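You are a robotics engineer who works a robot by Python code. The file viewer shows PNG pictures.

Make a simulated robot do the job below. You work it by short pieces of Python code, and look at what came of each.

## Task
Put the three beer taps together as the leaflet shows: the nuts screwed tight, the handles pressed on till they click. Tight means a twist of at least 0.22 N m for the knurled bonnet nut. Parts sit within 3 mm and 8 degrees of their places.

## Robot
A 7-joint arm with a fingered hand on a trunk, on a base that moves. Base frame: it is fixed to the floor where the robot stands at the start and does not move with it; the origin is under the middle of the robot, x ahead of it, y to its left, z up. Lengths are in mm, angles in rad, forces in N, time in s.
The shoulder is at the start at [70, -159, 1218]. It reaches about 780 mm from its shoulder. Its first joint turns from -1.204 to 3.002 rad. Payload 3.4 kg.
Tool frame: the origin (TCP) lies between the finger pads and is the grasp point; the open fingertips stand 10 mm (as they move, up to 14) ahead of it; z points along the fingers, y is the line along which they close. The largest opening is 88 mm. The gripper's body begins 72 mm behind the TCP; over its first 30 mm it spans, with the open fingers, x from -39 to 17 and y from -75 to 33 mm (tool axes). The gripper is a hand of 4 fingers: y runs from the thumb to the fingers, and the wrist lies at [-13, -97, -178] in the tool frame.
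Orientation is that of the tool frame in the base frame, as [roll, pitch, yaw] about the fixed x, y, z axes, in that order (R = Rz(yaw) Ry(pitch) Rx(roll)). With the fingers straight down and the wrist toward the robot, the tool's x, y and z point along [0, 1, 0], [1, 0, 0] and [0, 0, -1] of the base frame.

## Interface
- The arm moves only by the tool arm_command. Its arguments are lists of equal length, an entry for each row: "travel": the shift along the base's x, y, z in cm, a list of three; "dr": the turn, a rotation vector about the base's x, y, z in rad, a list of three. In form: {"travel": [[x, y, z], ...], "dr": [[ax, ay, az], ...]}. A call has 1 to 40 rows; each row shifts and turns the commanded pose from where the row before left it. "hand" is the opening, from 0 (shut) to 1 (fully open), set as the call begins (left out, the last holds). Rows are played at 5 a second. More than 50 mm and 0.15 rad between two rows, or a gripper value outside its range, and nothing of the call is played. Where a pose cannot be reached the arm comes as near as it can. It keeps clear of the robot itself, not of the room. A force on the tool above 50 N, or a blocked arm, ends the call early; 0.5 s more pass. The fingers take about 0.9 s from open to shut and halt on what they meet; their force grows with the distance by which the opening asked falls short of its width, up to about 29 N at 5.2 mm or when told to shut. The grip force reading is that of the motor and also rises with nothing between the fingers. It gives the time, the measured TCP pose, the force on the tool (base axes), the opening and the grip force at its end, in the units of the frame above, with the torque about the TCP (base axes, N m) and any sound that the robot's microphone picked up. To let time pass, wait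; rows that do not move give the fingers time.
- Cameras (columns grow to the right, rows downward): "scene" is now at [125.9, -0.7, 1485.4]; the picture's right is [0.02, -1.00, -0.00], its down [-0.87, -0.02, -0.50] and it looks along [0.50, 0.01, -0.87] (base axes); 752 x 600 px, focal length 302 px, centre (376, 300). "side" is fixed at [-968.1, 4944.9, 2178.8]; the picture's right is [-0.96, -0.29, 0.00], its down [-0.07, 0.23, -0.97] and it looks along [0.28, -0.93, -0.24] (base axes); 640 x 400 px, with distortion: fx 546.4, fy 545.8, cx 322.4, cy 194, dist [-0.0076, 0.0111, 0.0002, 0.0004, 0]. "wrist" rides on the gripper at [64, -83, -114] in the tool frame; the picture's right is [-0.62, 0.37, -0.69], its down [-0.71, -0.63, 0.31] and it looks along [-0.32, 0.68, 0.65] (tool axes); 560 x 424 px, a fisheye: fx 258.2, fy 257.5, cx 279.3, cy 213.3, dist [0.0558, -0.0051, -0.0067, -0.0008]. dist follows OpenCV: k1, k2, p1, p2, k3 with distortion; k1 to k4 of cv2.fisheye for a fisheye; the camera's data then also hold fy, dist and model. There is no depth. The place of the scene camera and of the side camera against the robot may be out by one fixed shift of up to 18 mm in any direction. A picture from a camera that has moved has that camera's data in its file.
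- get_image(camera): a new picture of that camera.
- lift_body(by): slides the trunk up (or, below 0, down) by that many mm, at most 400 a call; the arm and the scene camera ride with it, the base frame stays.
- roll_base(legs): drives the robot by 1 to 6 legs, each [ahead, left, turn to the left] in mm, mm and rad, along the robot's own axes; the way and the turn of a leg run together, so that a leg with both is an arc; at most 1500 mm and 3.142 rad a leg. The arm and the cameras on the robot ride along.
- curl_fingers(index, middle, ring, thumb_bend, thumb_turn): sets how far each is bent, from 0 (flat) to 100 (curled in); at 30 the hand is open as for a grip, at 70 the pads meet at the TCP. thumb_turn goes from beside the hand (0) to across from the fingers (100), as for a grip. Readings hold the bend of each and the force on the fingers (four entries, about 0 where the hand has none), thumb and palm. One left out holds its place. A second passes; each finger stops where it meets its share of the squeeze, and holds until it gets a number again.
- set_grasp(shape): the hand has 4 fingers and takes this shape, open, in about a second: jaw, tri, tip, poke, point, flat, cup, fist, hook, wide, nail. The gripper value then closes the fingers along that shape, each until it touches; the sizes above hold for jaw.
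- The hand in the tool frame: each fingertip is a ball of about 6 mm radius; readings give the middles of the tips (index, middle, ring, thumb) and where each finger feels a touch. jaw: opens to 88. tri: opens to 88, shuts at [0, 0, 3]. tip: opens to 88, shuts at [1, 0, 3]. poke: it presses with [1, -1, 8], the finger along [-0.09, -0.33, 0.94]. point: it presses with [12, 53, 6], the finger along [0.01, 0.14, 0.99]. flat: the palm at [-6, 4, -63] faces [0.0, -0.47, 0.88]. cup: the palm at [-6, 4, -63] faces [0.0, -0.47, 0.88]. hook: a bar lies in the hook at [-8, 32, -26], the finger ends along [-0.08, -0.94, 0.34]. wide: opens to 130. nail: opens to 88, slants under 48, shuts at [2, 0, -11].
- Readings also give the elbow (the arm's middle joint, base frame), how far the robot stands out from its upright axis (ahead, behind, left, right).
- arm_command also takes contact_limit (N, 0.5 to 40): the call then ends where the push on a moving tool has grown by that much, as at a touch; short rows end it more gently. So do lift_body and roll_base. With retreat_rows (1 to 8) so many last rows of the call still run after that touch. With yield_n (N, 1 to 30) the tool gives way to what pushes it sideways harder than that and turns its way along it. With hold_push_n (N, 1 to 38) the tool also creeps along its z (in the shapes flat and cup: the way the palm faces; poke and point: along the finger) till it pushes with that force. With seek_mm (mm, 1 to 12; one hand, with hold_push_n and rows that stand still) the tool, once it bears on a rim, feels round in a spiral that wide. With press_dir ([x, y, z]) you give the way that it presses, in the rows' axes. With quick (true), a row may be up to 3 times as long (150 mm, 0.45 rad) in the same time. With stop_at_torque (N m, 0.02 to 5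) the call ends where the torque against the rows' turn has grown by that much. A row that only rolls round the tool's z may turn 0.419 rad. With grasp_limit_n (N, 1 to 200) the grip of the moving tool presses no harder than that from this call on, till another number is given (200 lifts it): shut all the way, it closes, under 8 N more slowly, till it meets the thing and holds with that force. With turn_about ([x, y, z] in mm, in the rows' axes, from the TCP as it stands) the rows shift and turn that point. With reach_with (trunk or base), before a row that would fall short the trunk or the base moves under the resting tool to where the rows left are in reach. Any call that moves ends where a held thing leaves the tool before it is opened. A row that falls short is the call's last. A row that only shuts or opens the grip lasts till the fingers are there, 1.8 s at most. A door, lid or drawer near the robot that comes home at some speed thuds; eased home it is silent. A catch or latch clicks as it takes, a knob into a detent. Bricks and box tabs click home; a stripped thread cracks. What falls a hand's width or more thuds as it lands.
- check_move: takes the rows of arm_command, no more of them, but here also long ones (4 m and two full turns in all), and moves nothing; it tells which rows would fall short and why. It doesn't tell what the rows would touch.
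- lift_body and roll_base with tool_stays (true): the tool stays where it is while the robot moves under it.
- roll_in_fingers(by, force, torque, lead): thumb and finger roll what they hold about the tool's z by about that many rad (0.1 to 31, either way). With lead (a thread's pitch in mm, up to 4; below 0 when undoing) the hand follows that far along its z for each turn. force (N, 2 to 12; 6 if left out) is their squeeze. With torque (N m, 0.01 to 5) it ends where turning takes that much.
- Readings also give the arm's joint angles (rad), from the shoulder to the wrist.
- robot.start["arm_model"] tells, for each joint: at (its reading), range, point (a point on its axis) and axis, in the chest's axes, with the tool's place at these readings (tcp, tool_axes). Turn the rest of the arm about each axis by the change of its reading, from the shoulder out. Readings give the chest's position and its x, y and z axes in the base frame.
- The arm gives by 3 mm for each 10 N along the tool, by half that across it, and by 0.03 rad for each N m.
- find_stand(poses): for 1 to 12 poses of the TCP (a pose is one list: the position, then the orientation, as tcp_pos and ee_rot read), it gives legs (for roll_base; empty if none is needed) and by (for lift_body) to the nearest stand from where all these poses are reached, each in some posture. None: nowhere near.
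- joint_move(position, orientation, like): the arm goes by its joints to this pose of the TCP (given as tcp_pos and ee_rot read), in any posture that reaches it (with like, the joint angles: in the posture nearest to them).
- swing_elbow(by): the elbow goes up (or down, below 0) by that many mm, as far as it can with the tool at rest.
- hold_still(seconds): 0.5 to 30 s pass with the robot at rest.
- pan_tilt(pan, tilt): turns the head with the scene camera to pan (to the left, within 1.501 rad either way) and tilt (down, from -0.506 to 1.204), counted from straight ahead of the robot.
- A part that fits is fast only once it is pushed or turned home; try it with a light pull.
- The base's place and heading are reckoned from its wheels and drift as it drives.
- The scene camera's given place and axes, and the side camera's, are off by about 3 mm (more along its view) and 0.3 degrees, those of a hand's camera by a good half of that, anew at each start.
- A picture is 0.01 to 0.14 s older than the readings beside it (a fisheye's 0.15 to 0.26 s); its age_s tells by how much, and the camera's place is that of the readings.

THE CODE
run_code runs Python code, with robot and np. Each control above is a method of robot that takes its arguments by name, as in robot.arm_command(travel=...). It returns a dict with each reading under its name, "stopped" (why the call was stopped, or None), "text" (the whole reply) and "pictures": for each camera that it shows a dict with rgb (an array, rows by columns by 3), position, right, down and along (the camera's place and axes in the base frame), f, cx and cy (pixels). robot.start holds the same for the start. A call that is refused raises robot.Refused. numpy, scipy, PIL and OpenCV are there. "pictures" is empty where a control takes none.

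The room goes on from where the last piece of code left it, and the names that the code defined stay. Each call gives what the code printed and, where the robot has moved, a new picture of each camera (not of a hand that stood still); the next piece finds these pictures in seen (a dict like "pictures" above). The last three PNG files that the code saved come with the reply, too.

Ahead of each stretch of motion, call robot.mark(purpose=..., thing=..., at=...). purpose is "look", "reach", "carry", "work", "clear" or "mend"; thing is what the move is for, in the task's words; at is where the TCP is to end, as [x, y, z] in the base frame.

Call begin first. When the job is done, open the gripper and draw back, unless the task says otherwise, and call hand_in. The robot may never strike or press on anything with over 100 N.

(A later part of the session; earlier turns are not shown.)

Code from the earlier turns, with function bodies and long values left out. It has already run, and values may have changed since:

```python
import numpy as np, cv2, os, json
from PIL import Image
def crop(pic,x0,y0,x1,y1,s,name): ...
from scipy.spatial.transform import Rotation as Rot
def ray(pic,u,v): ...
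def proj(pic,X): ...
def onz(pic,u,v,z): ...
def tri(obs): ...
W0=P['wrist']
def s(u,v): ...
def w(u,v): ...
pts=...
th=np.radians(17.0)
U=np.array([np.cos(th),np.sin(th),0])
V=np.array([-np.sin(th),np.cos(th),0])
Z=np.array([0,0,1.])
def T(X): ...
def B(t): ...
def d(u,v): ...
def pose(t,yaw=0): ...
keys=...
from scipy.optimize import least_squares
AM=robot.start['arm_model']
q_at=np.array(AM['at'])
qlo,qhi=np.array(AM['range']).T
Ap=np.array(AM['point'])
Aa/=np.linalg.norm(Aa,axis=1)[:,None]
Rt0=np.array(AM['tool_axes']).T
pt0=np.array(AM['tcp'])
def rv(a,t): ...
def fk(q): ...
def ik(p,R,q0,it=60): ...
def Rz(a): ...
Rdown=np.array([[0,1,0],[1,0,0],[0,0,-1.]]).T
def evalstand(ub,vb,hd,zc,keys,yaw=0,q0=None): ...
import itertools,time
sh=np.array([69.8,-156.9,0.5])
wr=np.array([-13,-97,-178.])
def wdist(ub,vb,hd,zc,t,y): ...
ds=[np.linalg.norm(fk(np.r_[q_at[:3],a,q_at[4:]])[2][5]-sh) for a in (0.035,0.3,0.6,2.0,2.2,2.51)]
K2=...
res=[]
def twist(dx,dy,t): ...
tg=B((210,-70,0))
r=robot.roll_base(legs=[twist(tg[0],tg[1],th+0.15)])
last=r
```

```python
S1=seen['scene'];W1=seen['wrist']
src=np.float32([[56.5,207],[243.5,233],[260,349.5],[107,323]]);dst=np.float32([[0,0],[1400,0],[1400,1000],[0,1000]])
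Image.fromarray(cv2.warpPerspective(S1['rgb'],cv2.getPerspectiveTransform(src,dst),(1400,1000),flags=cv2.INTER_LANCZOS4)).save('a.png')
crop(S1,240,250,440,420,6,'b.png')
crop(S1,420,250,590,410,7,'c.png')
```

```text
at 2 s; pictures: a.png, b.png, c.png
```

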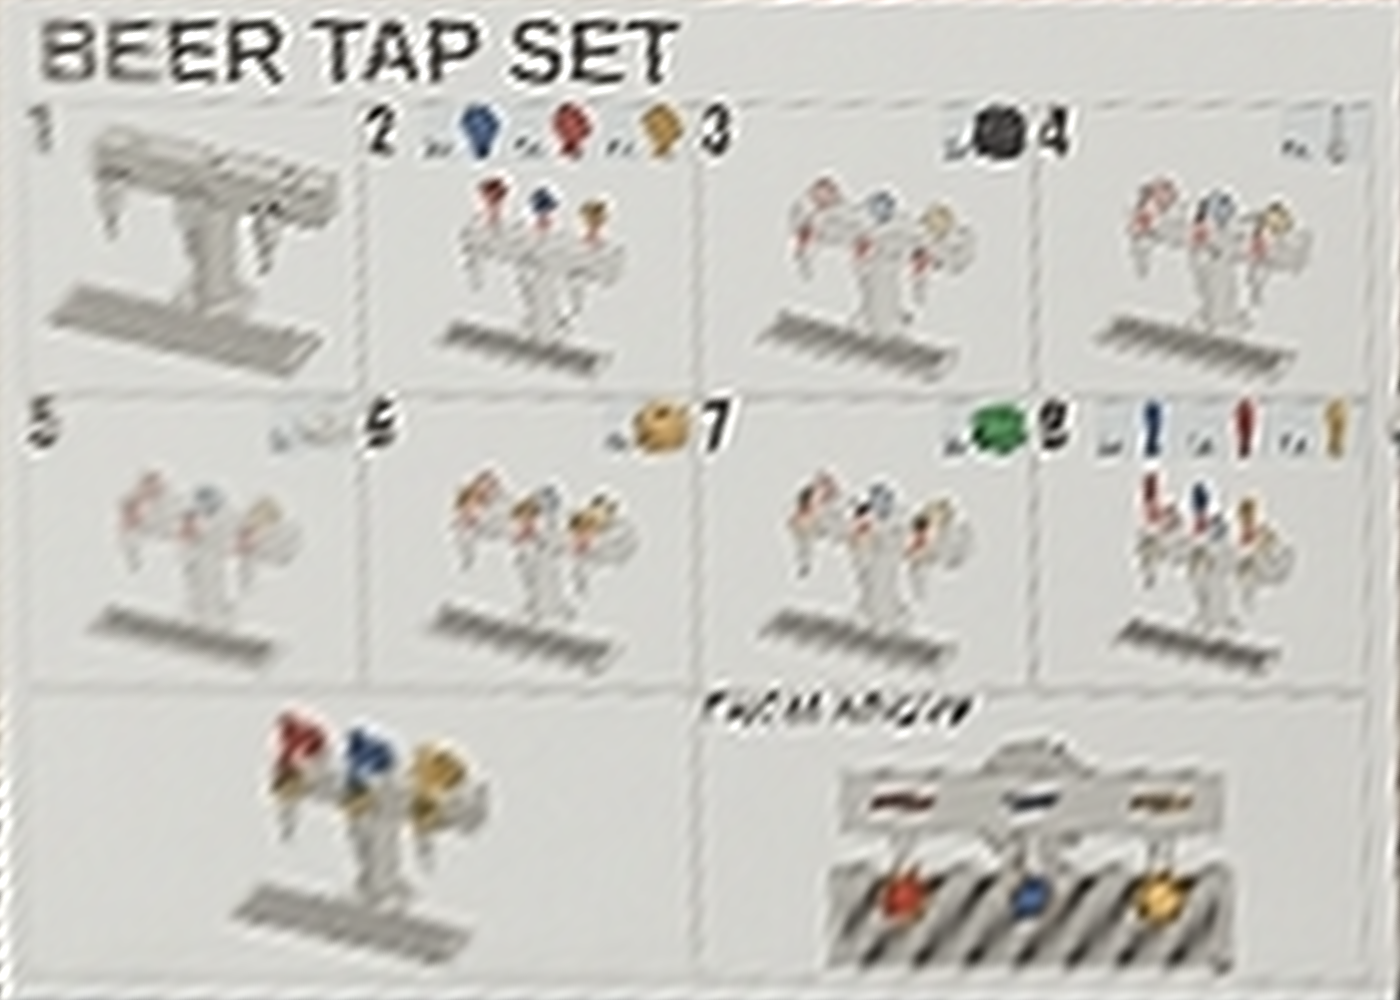

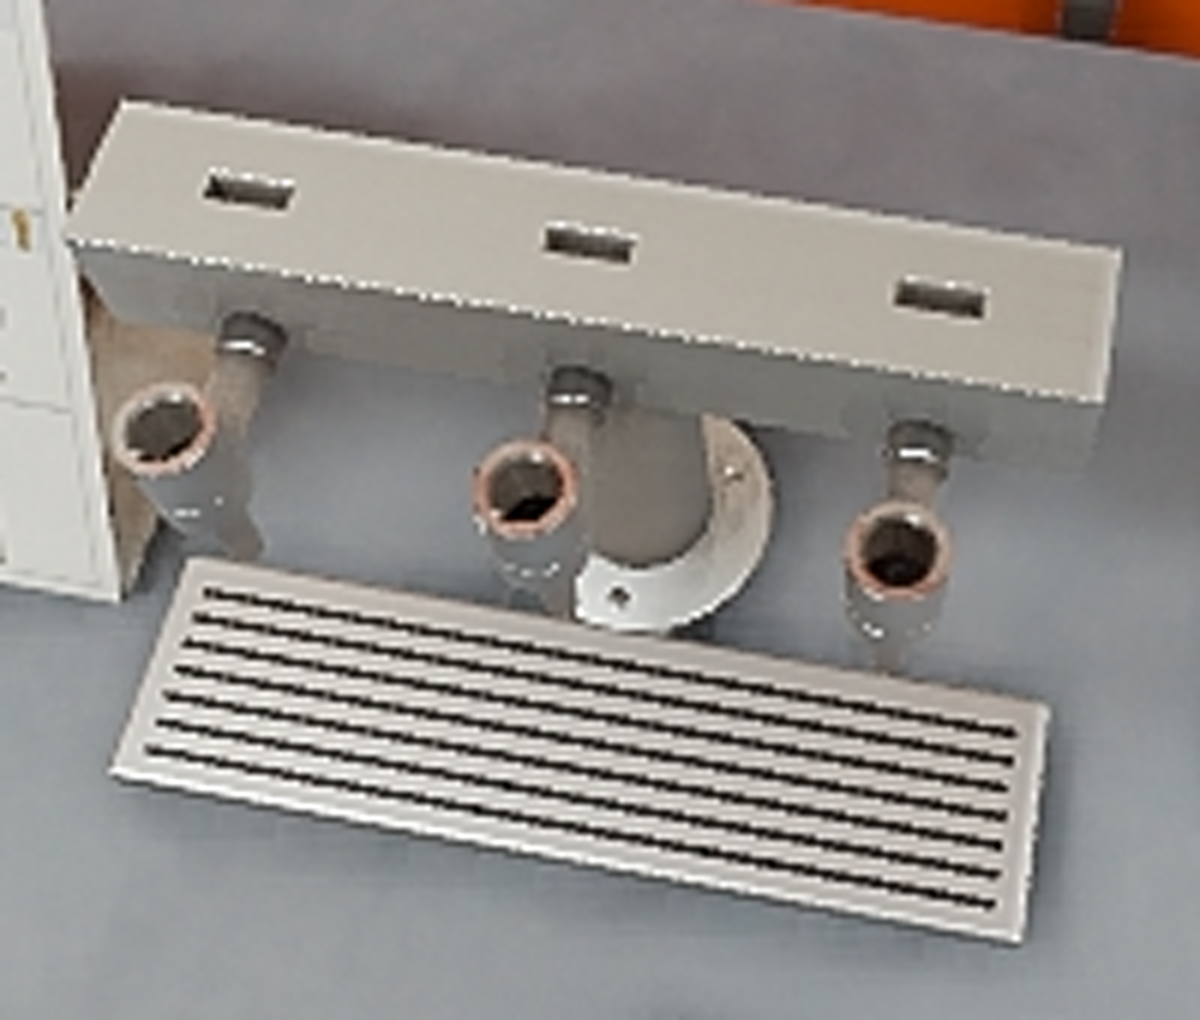

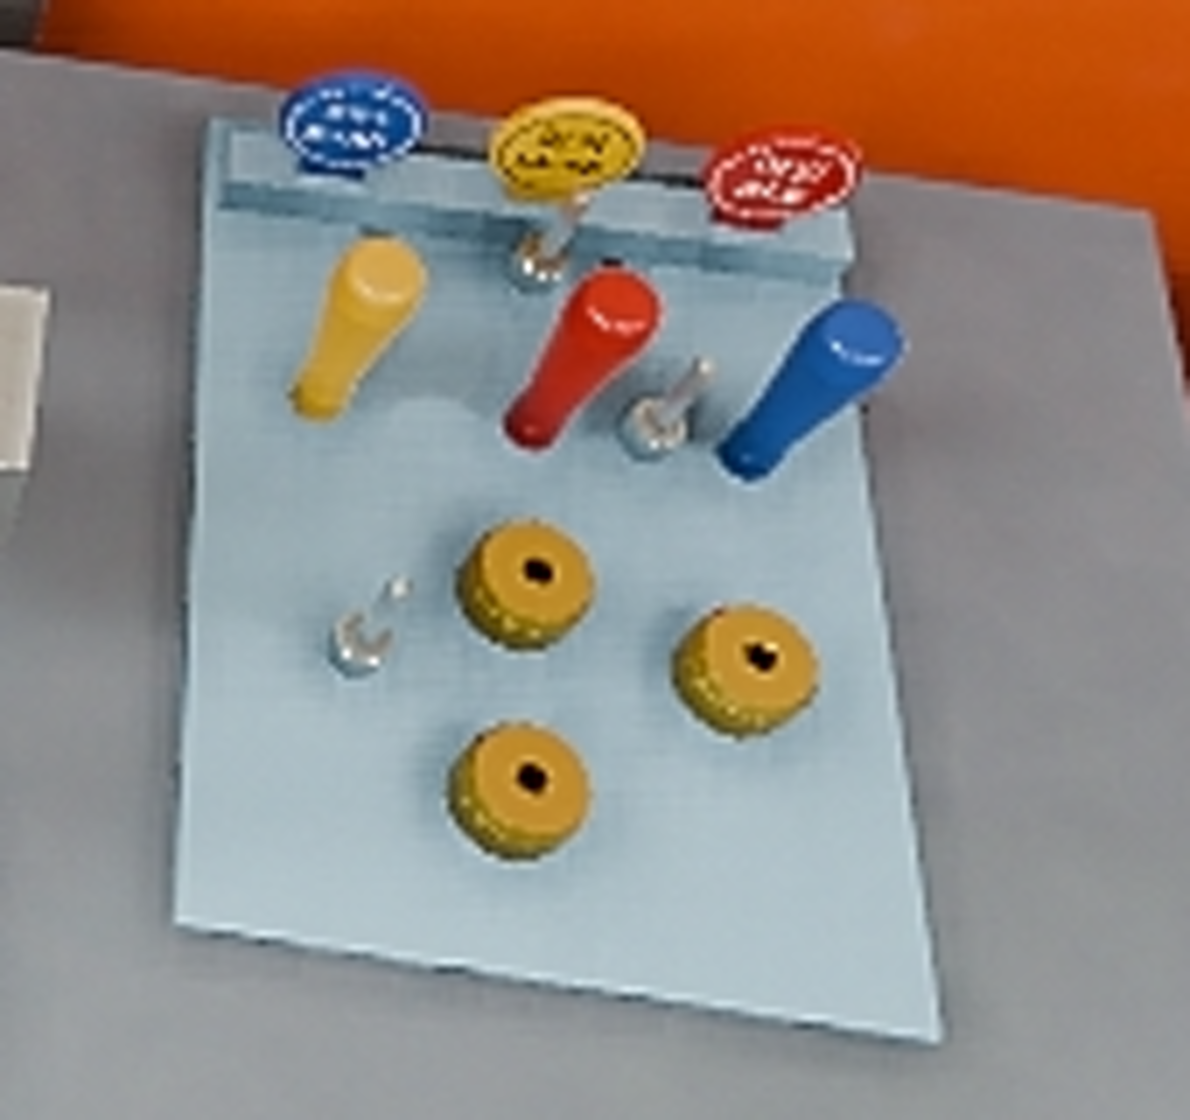

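```python
crop(W1,20,80,220,300,6,'a.png')
```

```text
at 2 s; pictures: a.png
```

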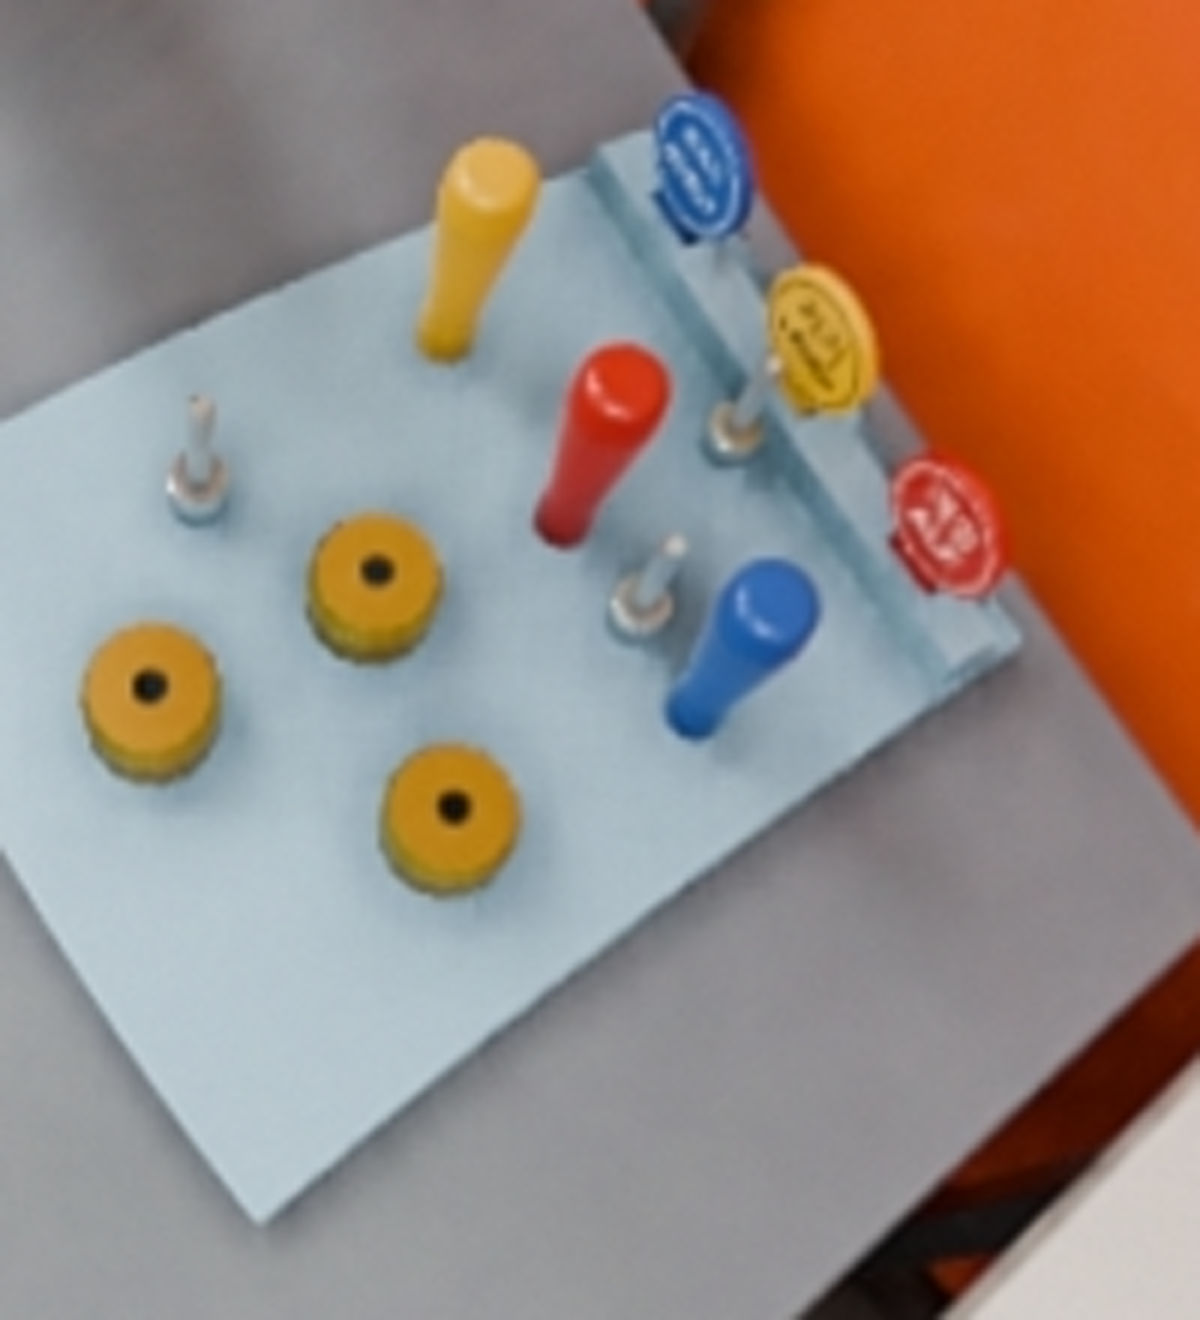

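```python
def mk(pic,x0,y0,sc): return lambda u,v:(pic,x0+(u+.5)/sc-.5,y0+(v+.5)/sc-.5)
w1=mk(W1,20,80,6);c1=mk(S1,420,250,7);b1=mk(S1,240,250,6)
pts1={'matA_fr':(c1(941,1043),w1(260,1226)),'nut1':(c1(533,778),w1(149,687)),'nut2':(c1(539,571),w1(377,570)),'nut3':(c1(760,657),w1(453,807)),
'hY':(c1(386,270),w1(494,175)),'hR':(c1(620,301),w1(626,382)),'hB':(c1(860,334),w1(775,600)),
'hYb':(c1(318,398),w1(443,340)),'hRb':(c1(530,426),w1(562,523)),'hBb':(c1(747,457),w1(693,715)),
'bB':(c1(353,124),w1(701,170)),'bY':(c1(566,150),w1(820,345)),'bR':(c1(782,178),w1(946,530)),
'l1top':(c1(399,586),w1(201,405)),'l2top':(c1(702,369),w1(676,545)),'l3top':(c1(580,203),w1(773,365)),'l1b':(c1(360,644),w1(197,490)),'l2b':(c1(653,428),w1(641,608)),'l3b':(c1(538,263),w1(734,435))}
for k,v in pts1.items(): X,e=tri(v);print(k,T(X),e, T(tri(pts[k])[0]) if k in pts else '')
for k,a,b in [('tap1',(162,427),(163,428)),('tap2',(390,378),(526,487)),('tap3',(610,328),(897,551)),('sl1',(155,297),(249,190)),('sl2',(373,252),(589,243)),('sl3',(581,210),(940,298)),('barFL',(47,358),(66,240)),('barFR',(686,226),(1107,402)),('barBR',(668,157),(1120,250)),('barBL',(50,277),(124,100)),('trayFL',(209,717),(110,772)),('trayFR',(772,577),(1022,942))]:
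    X,e=tri([s(*a),b1(*b)]);print(k,T(X),e)
for k,a,b in [('matFR',(1174,384),(941,1043)),('matFL',(848,468),(175,921)),('nut1',(971,345),(533,778))]:
    X,e=tri([s(*a),c1(*b)]);print(k,T(X),e)
```

```text
matA_fr [ 552.8  -423.23  771.81] [3.7, 3.7] [ 555.61 -420.97  776.58]
nut1 [ 611.14 -286.4   796.92] [2.5, 2.5] [ 613.8  -283.62  798.41]
nut2 [ 688.13 -290.66  797.82] [2.2, 2.2] [ 690.99 -286.65  799.38]
nut3 [ 667.28 -364.44  798.9 ] [2.3, 2.3] [ 670.25 -361.19  800.45]
hY [ 759.39 -218.66  864.43] [0.7, 0.7] [ 759.78 -214.52  865.54]
hR [ 759.64 -297.71  864.89] [0.7, 0.7] [ 760.81 -293.07  866.04]
hB [ 758.32 -376.15  867.38] [1.0, 1.0] [ 763.28 -372.74  865.55]
hYb [ 759.26 -218.29  772.74] [0.9, 0.9] 
hRb [ 759.53 -297.6   774.24] [1.0, 1.0] 
hBb [ 758.32 -376.76  776.51] [1.1, 1.1] 
bB [ 853.72 -217.54  821.31] [0.3, 0.3] [ 859.53 -213.05  823.28]
bY [ 852.89 -297.22  823.67] [0.3, 0.3] [ 856.56 -292.87  826.31]
bR [ 850.72 -375.97  826.24] [0.1, 0.1] [ 858.26 -372.39  824.58]
l1top [ 657.9  -232.73  830.25] [1.9, 1.9] 
l2top [ 760.41 -338.84  830.58] [1.9, 1.9] 
l3top [ 826.66 -299.51  829.49] [1.9, 1.9] 
l1b [ 657.01 -232.88  781.09] [1.9, 1.9] 
l2b [ 760.63 -339.22  784.83] [1.6, 1.6] 
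l3b [ 829.06 -299.99  782.3 ] [1.0, 1.0] 
tap1 [540.41 189.69 986.34] [0.3, 0.3]
tap2 [539.77  76.24 986.39] [0.5, 0.5]
tap3 [534.42 -37.43 994.6 ] [0.3, 0.3]
sl1 [628.54 192.28 986.13] [0.2, 0.2]
sl2 [624.26  75.98 990.83] [0.3, 0.3]
sl3 [620.54 -37.91 994.36] [0.2, 0.2]
barFL [599.52 244.6  987.66] [0.9, 0.9]
barFR [592.32 -91.72 995.28] [1.0, 1.0]
barBR [647.33 -92.22 994.5 ] [0.1, 0.1]
barBL [654.71 244.51 989.41] [0.6, 0.6]
trayFL [478.21 254.21 787.26] [0.5, 0.5]
trayFR [471.6  -99.54 799.2 ] [0.3, 0.3]
matFR [ 539.73 -407.29  803.6 ] [0.6, 0.6]
matFL [ 541.84 -171.4   792.14] [0.4, 0.4]
nut1 [ 599.77 -277.92  818.87] [1.4, 1.4]
at 2 s; pictures: none, as the robot has not moved
```

```python
from scipy.interpolate import CubicSpline
LOG=[];WP=[]
def Rof(r): return Rot.from_euler('xyz',r['ee_rot']).as_matrix()
def Rgoal(yaw): return Rz(th+yaw)@Rdown
def yawof(r):
    M=Rof(r)@Rgoal(0).T; return float(np.arctan2(M[1,0],M[0,0]))
def brief(r):
    R=Rof(r)
    print('t%.1f'%r['time_s'],'T',T(r['tcp_pos']),'yaw %.3f'%yawof(r),'tilt',np.round(T(R[:,2])[:2],3).tolist(),'F',T(r['contact_force']),'M',r['wrist_torque'],'open',r['opening'],'grip',r['finger_force'],r['finger forces'],'stop:',r['stopped'])
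    known=('time_s','tcp_pos','ee_rot','contact_force','wrist_torque','opening','finger_force','shape','bend','finger forces','fingertips','joint angles','elbow','trunk travel','robot x','stands out','chest','head pan')
    for l in r['text'].split('\n'):
        if not l.startswith(known): print('   |',l)
def do(fn,**kw):
    global last
    r=getattr(robot,fn)(**kw);last=r;LOG.append((fn,kw,{k:v for k,v in r.items() if k!='pictures'}));brief(r);return r
def rows(wps,yaw=None,vmax=45,rad=40,R1=None,turn=(0,1),vend=None):
    p0=T(last['tcp_pos']);Pn=[p0]+[np.array(x,float) for x in wps]
    pts_=[Pn[0]]
    for i in range(1,len(Pn)-1):
        a,b,c=Pn[i-1],Pn[i],Pn[i+1];la,lc=np.linalg.norm(b-a),np.linalg.norm(c-b)
        ra=min(rad,la*(0.5 if i>1 else 0.7));rc=min(rad,lc*(0.5 if i<len(Pn)-2 else 0.7))
        A=b+(a-b)/la*ra;C=b+(c-b)/lc*rc
        for t in np.linspace(0,1,12): pts_.append((1-t)**2*A+2*t*(1-t)*b+t*t*C)
    pts_.append(Pn[-1]);pts_=np.array(pts_)
    sl=np.r_[0,np.cumsum(np.linalg.norm(np.diff(pts_,axis=0),axis=1))];L=sl[-1]
    Rg=R1 if R1 is not None else Rgoal(yawof(last) if yaw is None else yaw)
    w_=Rot.from_matrix(Rg@Rof(last).T).as_rotvec()
    for n in range(1,41):
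        i=np.arange(n);wt=np.minimum(np.minimum((i+1)/2.5,(n-i)/3.0),1)
        f=np.r_[0,np.cumsum(wt)/wt.sum()]
        g=np.clip((f-turn[0])/(turn[1]-turn[0]),0,1)
        if np.diff(f).max()*L<=vmax and np.diff(g).max()*np.linalg.norm(w_)<=0.14: break
    Q=np.stack([np.interp(f*L,sl,pts_[:,k]) for k in range(3)],1)
    tr=[(B(x)/10).tolist() for x in np.diff(Q,axis=0)];dr=[(w_*x).tolist() for x in np.diff(g)]
    return tr,dr
def go(wps,yaw=None,vmax=45,rad=40,R1=None,turn=(0,1),check=True,**kw):
    tr,dr=rows(wps,yaw,vmax,rad,R1,turn)
    if check:
        c=robot.check_move(travel=tr,dr=dr)
        if 'short' in c['text'] and not c['text'].lower().startswith(('no ','all ')): 
            print('CHECK:',c['text']); raise RuntimeError('check')
    return do('arm_command',travel=tr,dr=dr,**kw)
def mark(p,thing,t): robot.mark(purpose=p,thing=thing,at=[float(x) for x in B(t)])
tr,dr=rows([(850,-376,930)],0)
print(len(tr),robot.check_move(travel=tr,dr=dr))
```

```text
10 {'stopped': None, 'text': 'every row is in reach\nfingertips at the last pose, as now bent (base frame): [[967.0, -91.0, 930.0], [972.0, -104.0, 929.0], [976.0, -117.0, 932.0], [874.0, -125.0, 930.0]]', 'every row is in reach': '', 'fingertips at the last pose, as now bent (base frame)': [[967.0, -91.0, 930.0], [972.0, -104.0, 929.0], [976.0, -117.0, 932.0], [874.0, -125.0, 930.0]], 'pictures': {}}
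at 2 s; pictures: scene, wrist, side
```

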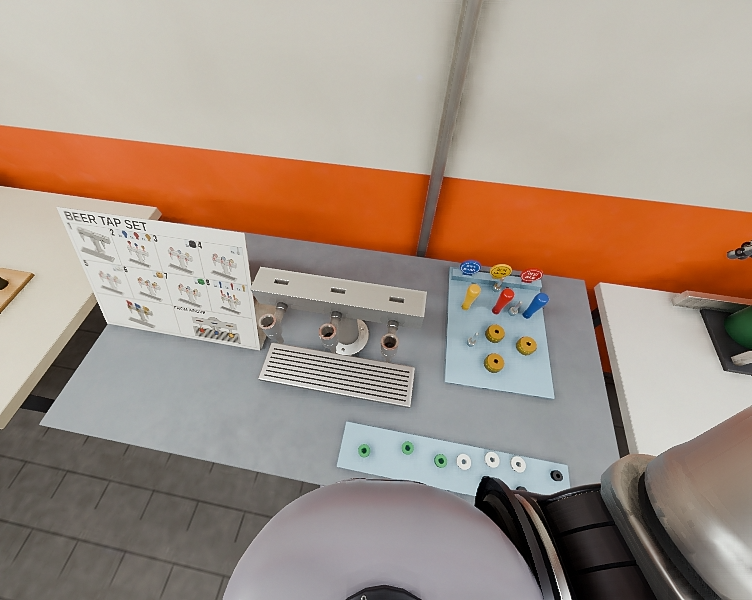

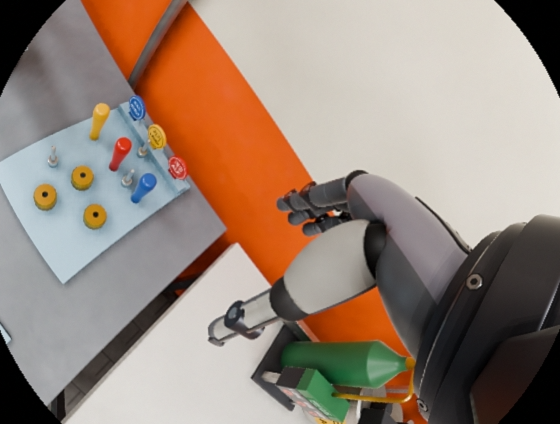

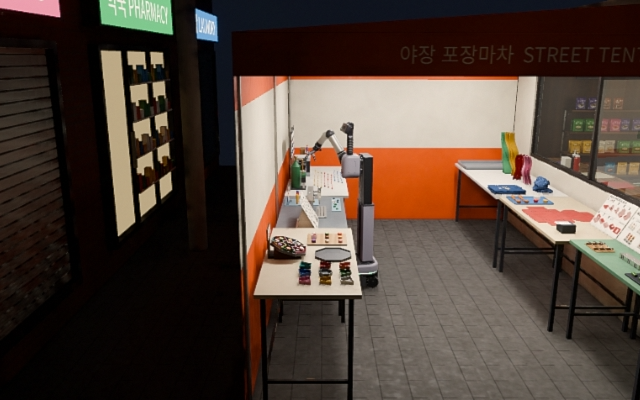

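```python
def go(wps,yaw=None,vmax=45,rad=40,R1=None,turn=(0,1),check=True,**kw):
    tr,dr=rows(wps,yaw,vmax,rad,R1,turn)
    if check:
        c=robot.check_move(travel=tr,dr=dr)
        if not c['text'].startswith('every row is in reach'):
            print('CHECK:',c['text']); raise RuntimeError('check')
    return do('arm_command',travel=tr,dr=dr,**kw)
def snap(cam='wrist',wait=0.3):
    time.sleep(wait)
    r=robot.get_image(camera=cam);p=r['pictures'][cam]
    p['tcp']=np.array(r.get('tcp_pos',last['tcp_pos']));p['R']=Rof(r if 'ee_rot' in r else last);p['tips']=r.get('fingertips',last['fingertips']);p['id']=len(WP)
    WP.append(p);return p
mark('reach','red badge',(851,-376,830))
do('set_grasp',shape='tri')
print(last['fingertips'])
go([(835,-385,975),(850,-376,915)],0,hand=0.38)
print(last['fingertips'],last['joint angles'])
p=snap();print(p['id'],p['age_s'],T(p['tcp']),p['R'].T@(p['position']-p['tcp']))
crop(p,0,0,560,424,2.5,'a.png')
```

```text
t3.0 T [ 632.81 -504.98 1147.2 ] yaw 0.147 tilt [-0.001, -0.0] F [ 0.13 -0.25  0.5 ] M [-0.01, -0.01, -0.01] open 86.2 grip 0.0 [0.0, 0.1, 0.0, 0.1, 0.0, 0.0] stop: None
[[6.7, 48.4, 2.0], [-7.4, 50.0, 2.8], [-21.7, -6.0, -42.2], [0.4, -50.1, 1.0]]
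t6.4 T [ 851.8  -373.57  914.7 ] yaw 0.000 tilt [-0.001, -0.002] F [ 0.15  0.48 -1.2 ] M [-0.04, 0.03, -0.02] open 30.8 grip 0.1 [0.0, 0.0, 0.0, 0.0, 0.0, 0.0] stop: None
   | joints allow a turn about the tool's z of: [0.349, -0.873]
[[6.9, 22.8, 3.4], [-7.3, 22.1, 3.7], [-20.5, -5.5, -45.6], [0.3, -23.8, 2.6]] [1.899, 0.227, -0.529, 1.225, -1.527, 0.48, 1.602]
0 0.228 [ 851.8  -373.57  914.7 ] [  64.13  -84.52 -114.28]
at 6 s; pictures: scene, wrist, side, a.png
```

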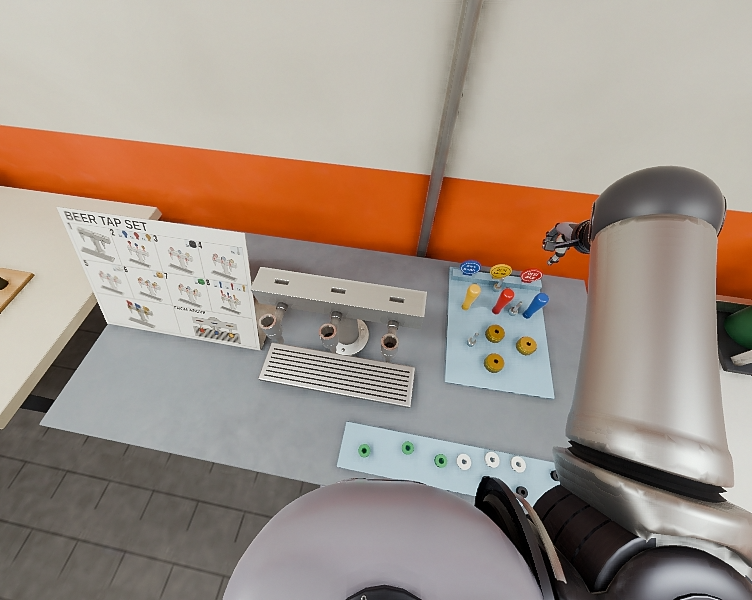

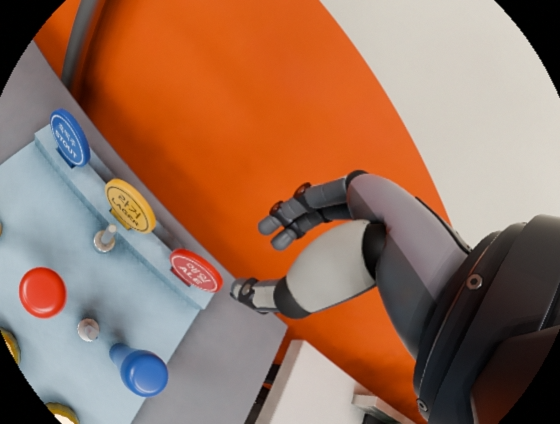

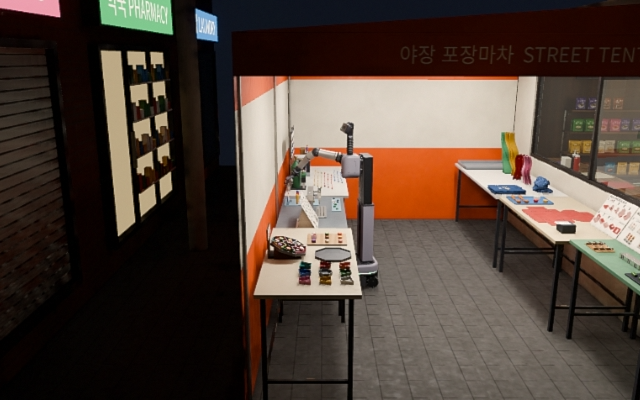

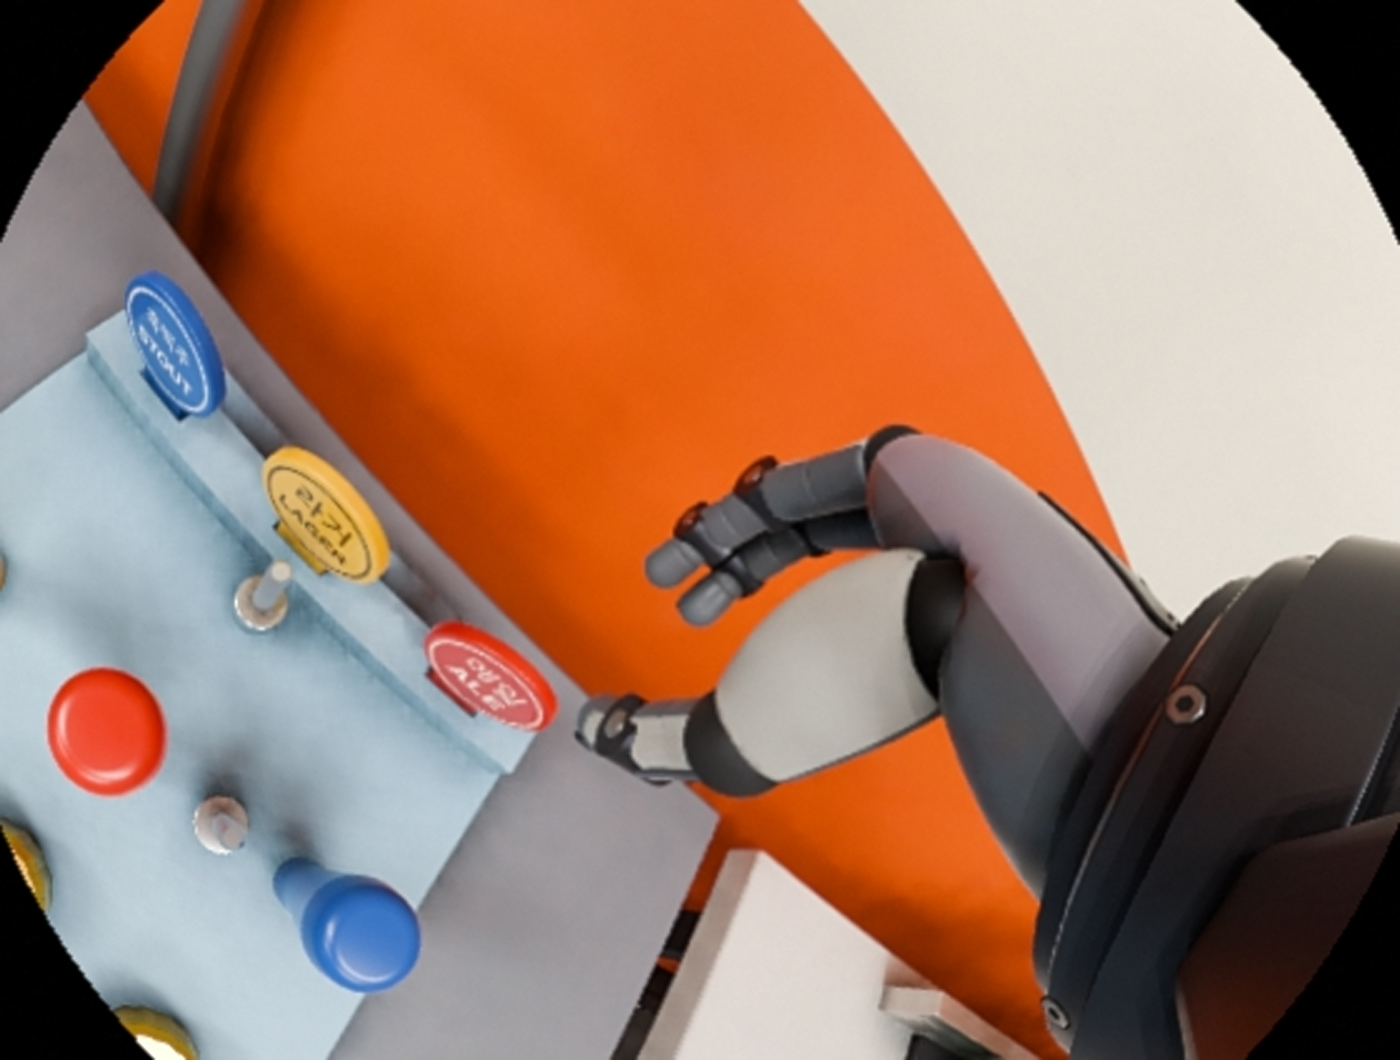

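```python
r=robot.get_image(camera='wrist');print(r['text'])
def camtool(pic,r):
    R=Rof(r);C=np.array([pic['right'],pic['down'],pic['along']]).T
    return R.T@(pic['position']-np.array(r['tcp_pos'])),Rot.from_matrix(R.T@C).as_rotvec()
np.set_printoptions(precision=4)
print(camtool(W0,robot.start));print(camtool(W1,{'tcp_pos':[754.1,-298.4,1146.3],'ee_rot':[-3.139,0,2.015]}));print(camtool(seen['wrist'],last));print(camtool(r['pictures']['wrist'],last))
np.set_printoptions(precision=2)
def overlay(pic,pts,x0,y0,x1,y1,sc,name,curves=(),grid=False):
    im=cv2.resize(pic['rgb'][y0:y1,x0:x1],None,fx=sc,fy=sc,interpolation=cv2.INTER_CUBIC).copy()
    f=lambda q:(int(round(((q[0]-x0+.5)*sc-.5)*16)),int(round(((q[1]-y0+.5)*sc-.5)*16)))
    for X in pts:
        q=proj(pic,X);cv2.circle(im,f(q),2*16,(0,255,0),-1,cv2.LINE_AA,4)
    for C in curves:
        q=proj(pic,C)
        for a in q: cv2.circle(im,f(a),16,(255,0,255),-1,cv2.LINE_AA,4)
    Image.fromarray(im).save(name)
def sphere_outline(pic,c,rad,n=24):
    d=c-pic['position'];d/=np.linalg.norm(d);a=np.cross(d,Z);a/=np.linalg.norm(a);b=np.cross(d,a)
    return np.array([c+rad*(np.cos(t)*a+np.sin(t)*b) for t in np.linspace(0,2*np.pi,n,endpoint=False)])
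tips=[p['tcp']+p['R']@np.array(t) for t in p['tips']]
overlay(p,tips,150,180,330,330,7,'a.png',[sphere_outline(p,t,6) for t in tips])
crop(p,20,95,180,255,8,'b.png')
```

```text
taken
(array([  64.4861,  -84.6373, -116.1995]), array([-0.7853,  0.7615,  2.2419]))
(array([  64.0035,  -83.3526, -114.4843]), array([-0.7863,  0.7638,  2.2425]))
(array([  64.1258,  -84.5244, -114.2784]), array([-0.786 ,  0.7616,  2.2427]))
(array([  64.1258,  -84.5244, -114.2784]), array([-0.786 ,  0.7616,  2.2427]))
at 6 s; pictures: a.png, b.png
```

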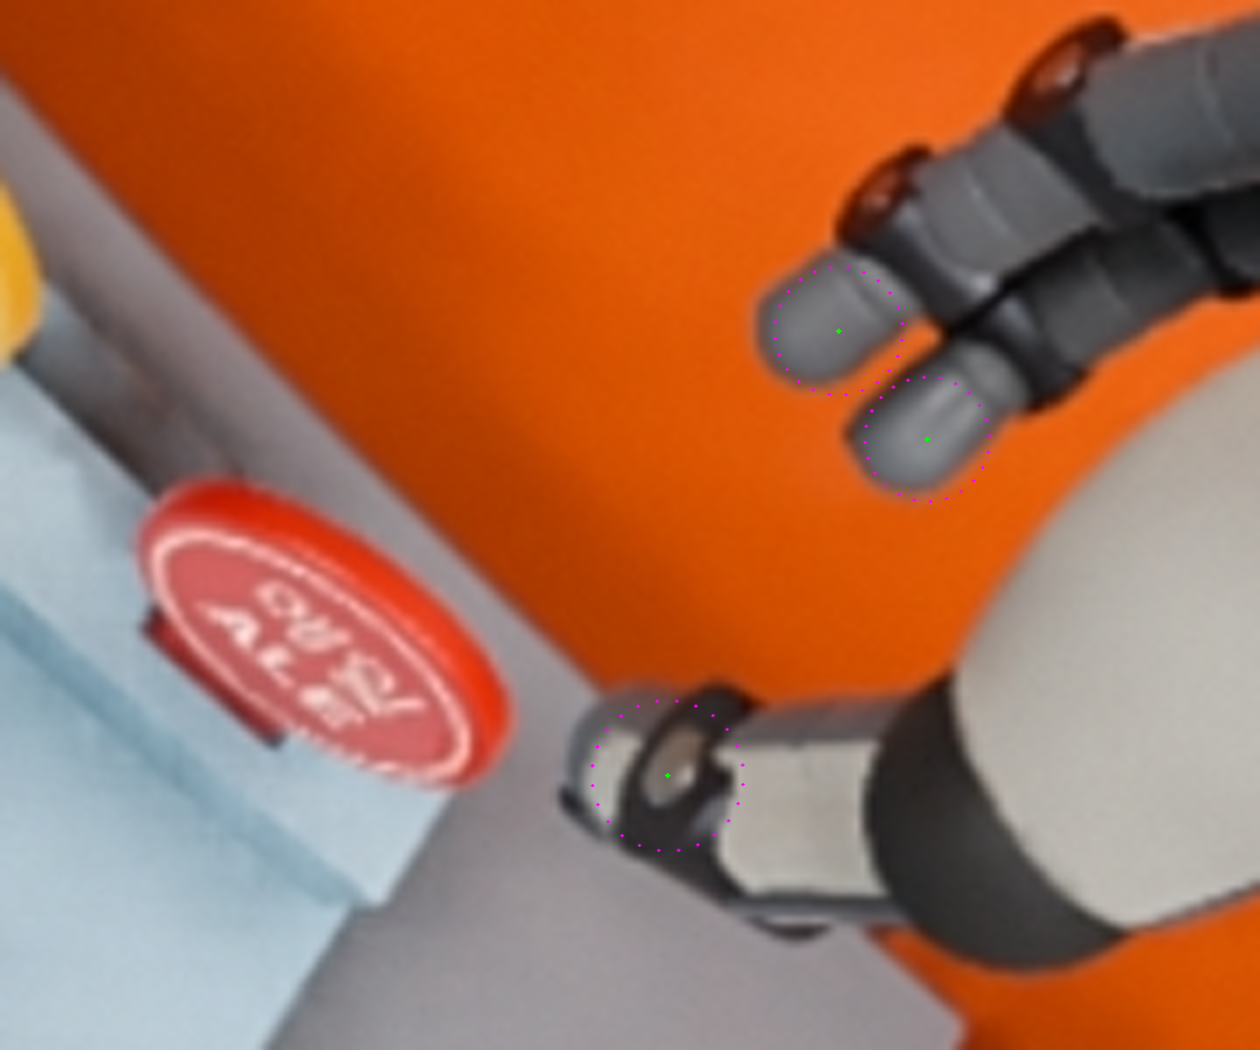

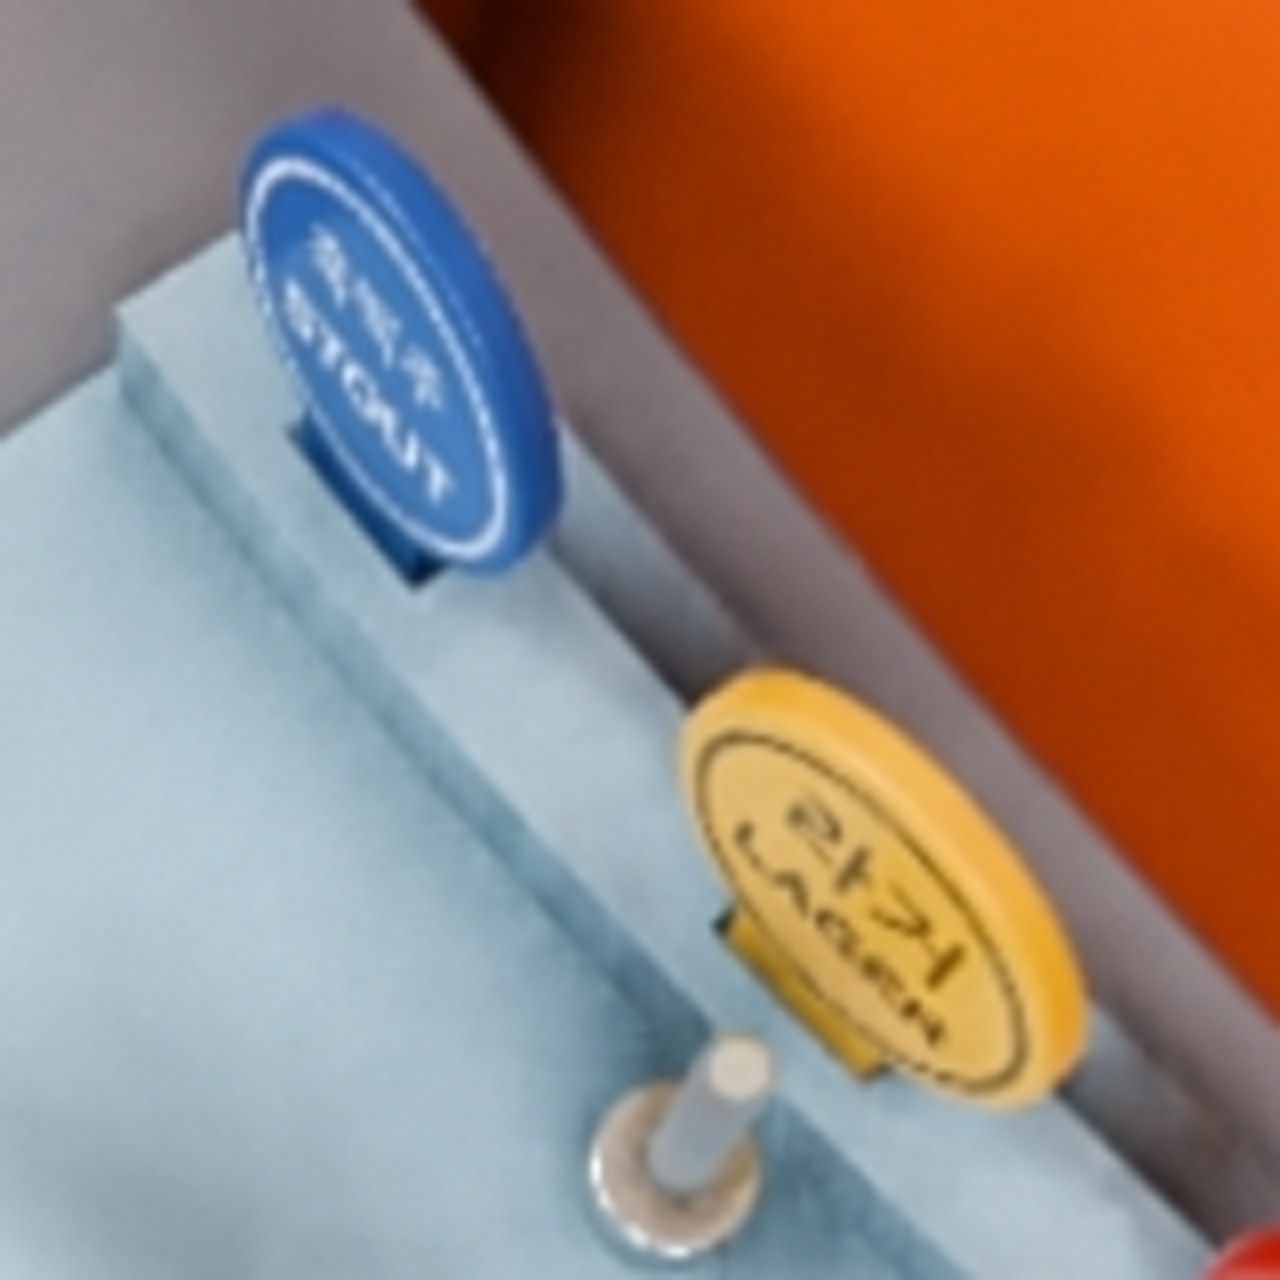

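```python
from scipy.ndimage import map_coordinates,gaussian_filter
def circ(c,rad,e1=U,e2=V,n=48,a0=0,a1=2*np.pi):
    t=np.linspace(a0,a1,n,endpoint=(a1-a0<6.28));return np.array(c)+rad*(np.cos(t)[:,None]*e1+np.sin(t)[:,None]*e2)
def samp(pic,q):
    if 'f32' not in pic: pic['f32']=[gaussian_filter(pic['rgb'][...,k].astype(float),0.5) for k in range(3)]
    return np.stack([map_coordinates(ch,[q[...,1],q[...,0]],order=3,mode='nearest') for ch in pic['f32']],-1)
def fitcurves(model,x0,rngs=(3,2,1.5),prior=None,verbose=True):
    # model(x)-> list of (pic, Nx3 points, kind) ; kind: edge, bright, dark, in(+: inside brighter), out
    x=np.array(x0,float)
    for rg in rngs:
        tg=[]
        for pic,C,kind in model(x):
            q=proj(pic,C);tn=np.gradient(q,axis=0);tn/=np.linalg.norm(tn,axis=1)[:,None]+1e-9;nm=np.stack([tn[:,1],-tn[:,0]],1)
            if np.mean(np.sum(nm*(q-q.mean(0)),1))<0: nm=-nm
            ss=np.arange(-rg-.5,rg+.51,.1);pr=samp(pic,q[:,None]+ss[None,:,None]*nm[:,None])
            g=(pr[:,10:]-pr[:,:-10]);sm=ss[5:-5]
            if kind=='edge': sc_=np.linalg.norm(g,axis=2)
            elif kind=='in': sc_=-g.sum(2)
            elif kind=='out': sc_=g.sum(2)
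            elif kind=='bright': sc_=pr[:,5:-5].sum(2);sc_=sc_-sc_.min(1)[:,None]
            elif kind=='dark': sc_=-pr[:,5:-5].sum(2);sc_=sc_-sc_.min(1)[:,None]
            else: sc_=kind(pr,g)
            j=sc_.argmax(1);mx=sc_.max(1);wt=np.sqrt(np.clip(mx/max(np.percentile(mx,70),1e-6),0,1))*((j>0)&(j<len(sm)-1))
            tg.append((q+sm[j][:,None]*nm,nm,wt))
        def res(x):
            o=[np.sum((proj(pic,C)-t)*nm,1)*wt for (pic,C,kind),(t,nm,wt) in zip(model(x),tg)]
            if prior is not None:o.append(prior(x))
            return np.concatenate(o)
        sol=least_squares(res,x,loss='cauchy',f_scale=0.4);x=sol.x
    if verbose: print('fit',x,'med px %.2f'%np.median(np.abs(sol.fun)))
    return x
pa=mk(p,150,180,7);pb=mk(p,20,95,8)
for k,o in {'bB':pb(378,359),'bY':pb(860,912),'bR':pa(310,653)}.items():
    X,e=tri([o,pts1[k][1]]);print(k,T(X),e)
    x=fitcurves(lambda x:[(pc,circ(B(x[:3]),x[3],V,Z),'dark' if k=='bY' else 'bright') for pc in (p,W1)],np.r_[T(X),20])
X,e=tri([pb(738,1067),pts1['l3top'][1]]);print('l3top',T(X),e)
```

```text
bB [ 851.14 -217.24  825.45] [2.2, 2.2]
fit [ 846.81 -218.47  833.02   21.35] med px 0.07
bY [ 856.83 -292.89  815.97] [2.3, 2.3]
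fit [ 852.38 -293.21  826.63   17.19] med px 0.12
bR [ 857.73 -373.3   814.21] [1.3, 1.3]
fit [ 854.75 -372.29  815.72   23.25] med px 0.11
l3top [ 832.41 -295.64  822.93] [1.3, 1.3]
at 6 s; pictures: none, as the robot has not moved
```

```python
go([(854,-374,828)],0,vmax=30)
print(last['fingertips'],last['joint angles'])
p1=snap();print(camtool(p1,last))
crop(p1,120,130,360,350,5,'a.png')
```

```text
t8.0 T [ 851.4  -375.22  830.3 ] yaw 0.000 tilt [-0.001, -0.002] F [-0.76 -0.08  0.8 ] M [-0.03, 0.01, 0.0] open 30.8 grip 0.0 [0.0, 0.1, 0.0, 0.0, 0.0, 0.0] stop: None
   | joints allow a turn about the tool's z of: [1.396, -0.524]
[[6.9, 22.8, 3.4], [-7.3, 22.1, 3.7], [-20.5, -5.5, -45.6], [0.3, -23.8, 2.6]] [1.653, 0.305, -0.405, 1.011, -1.44, 0.415, 1.513]
(array([  64.18,  -82.31, -114.18]), array([-0.79,  0.76,  2.24]))
at 8 s; pictures: scene, wrist, side, a.png
```

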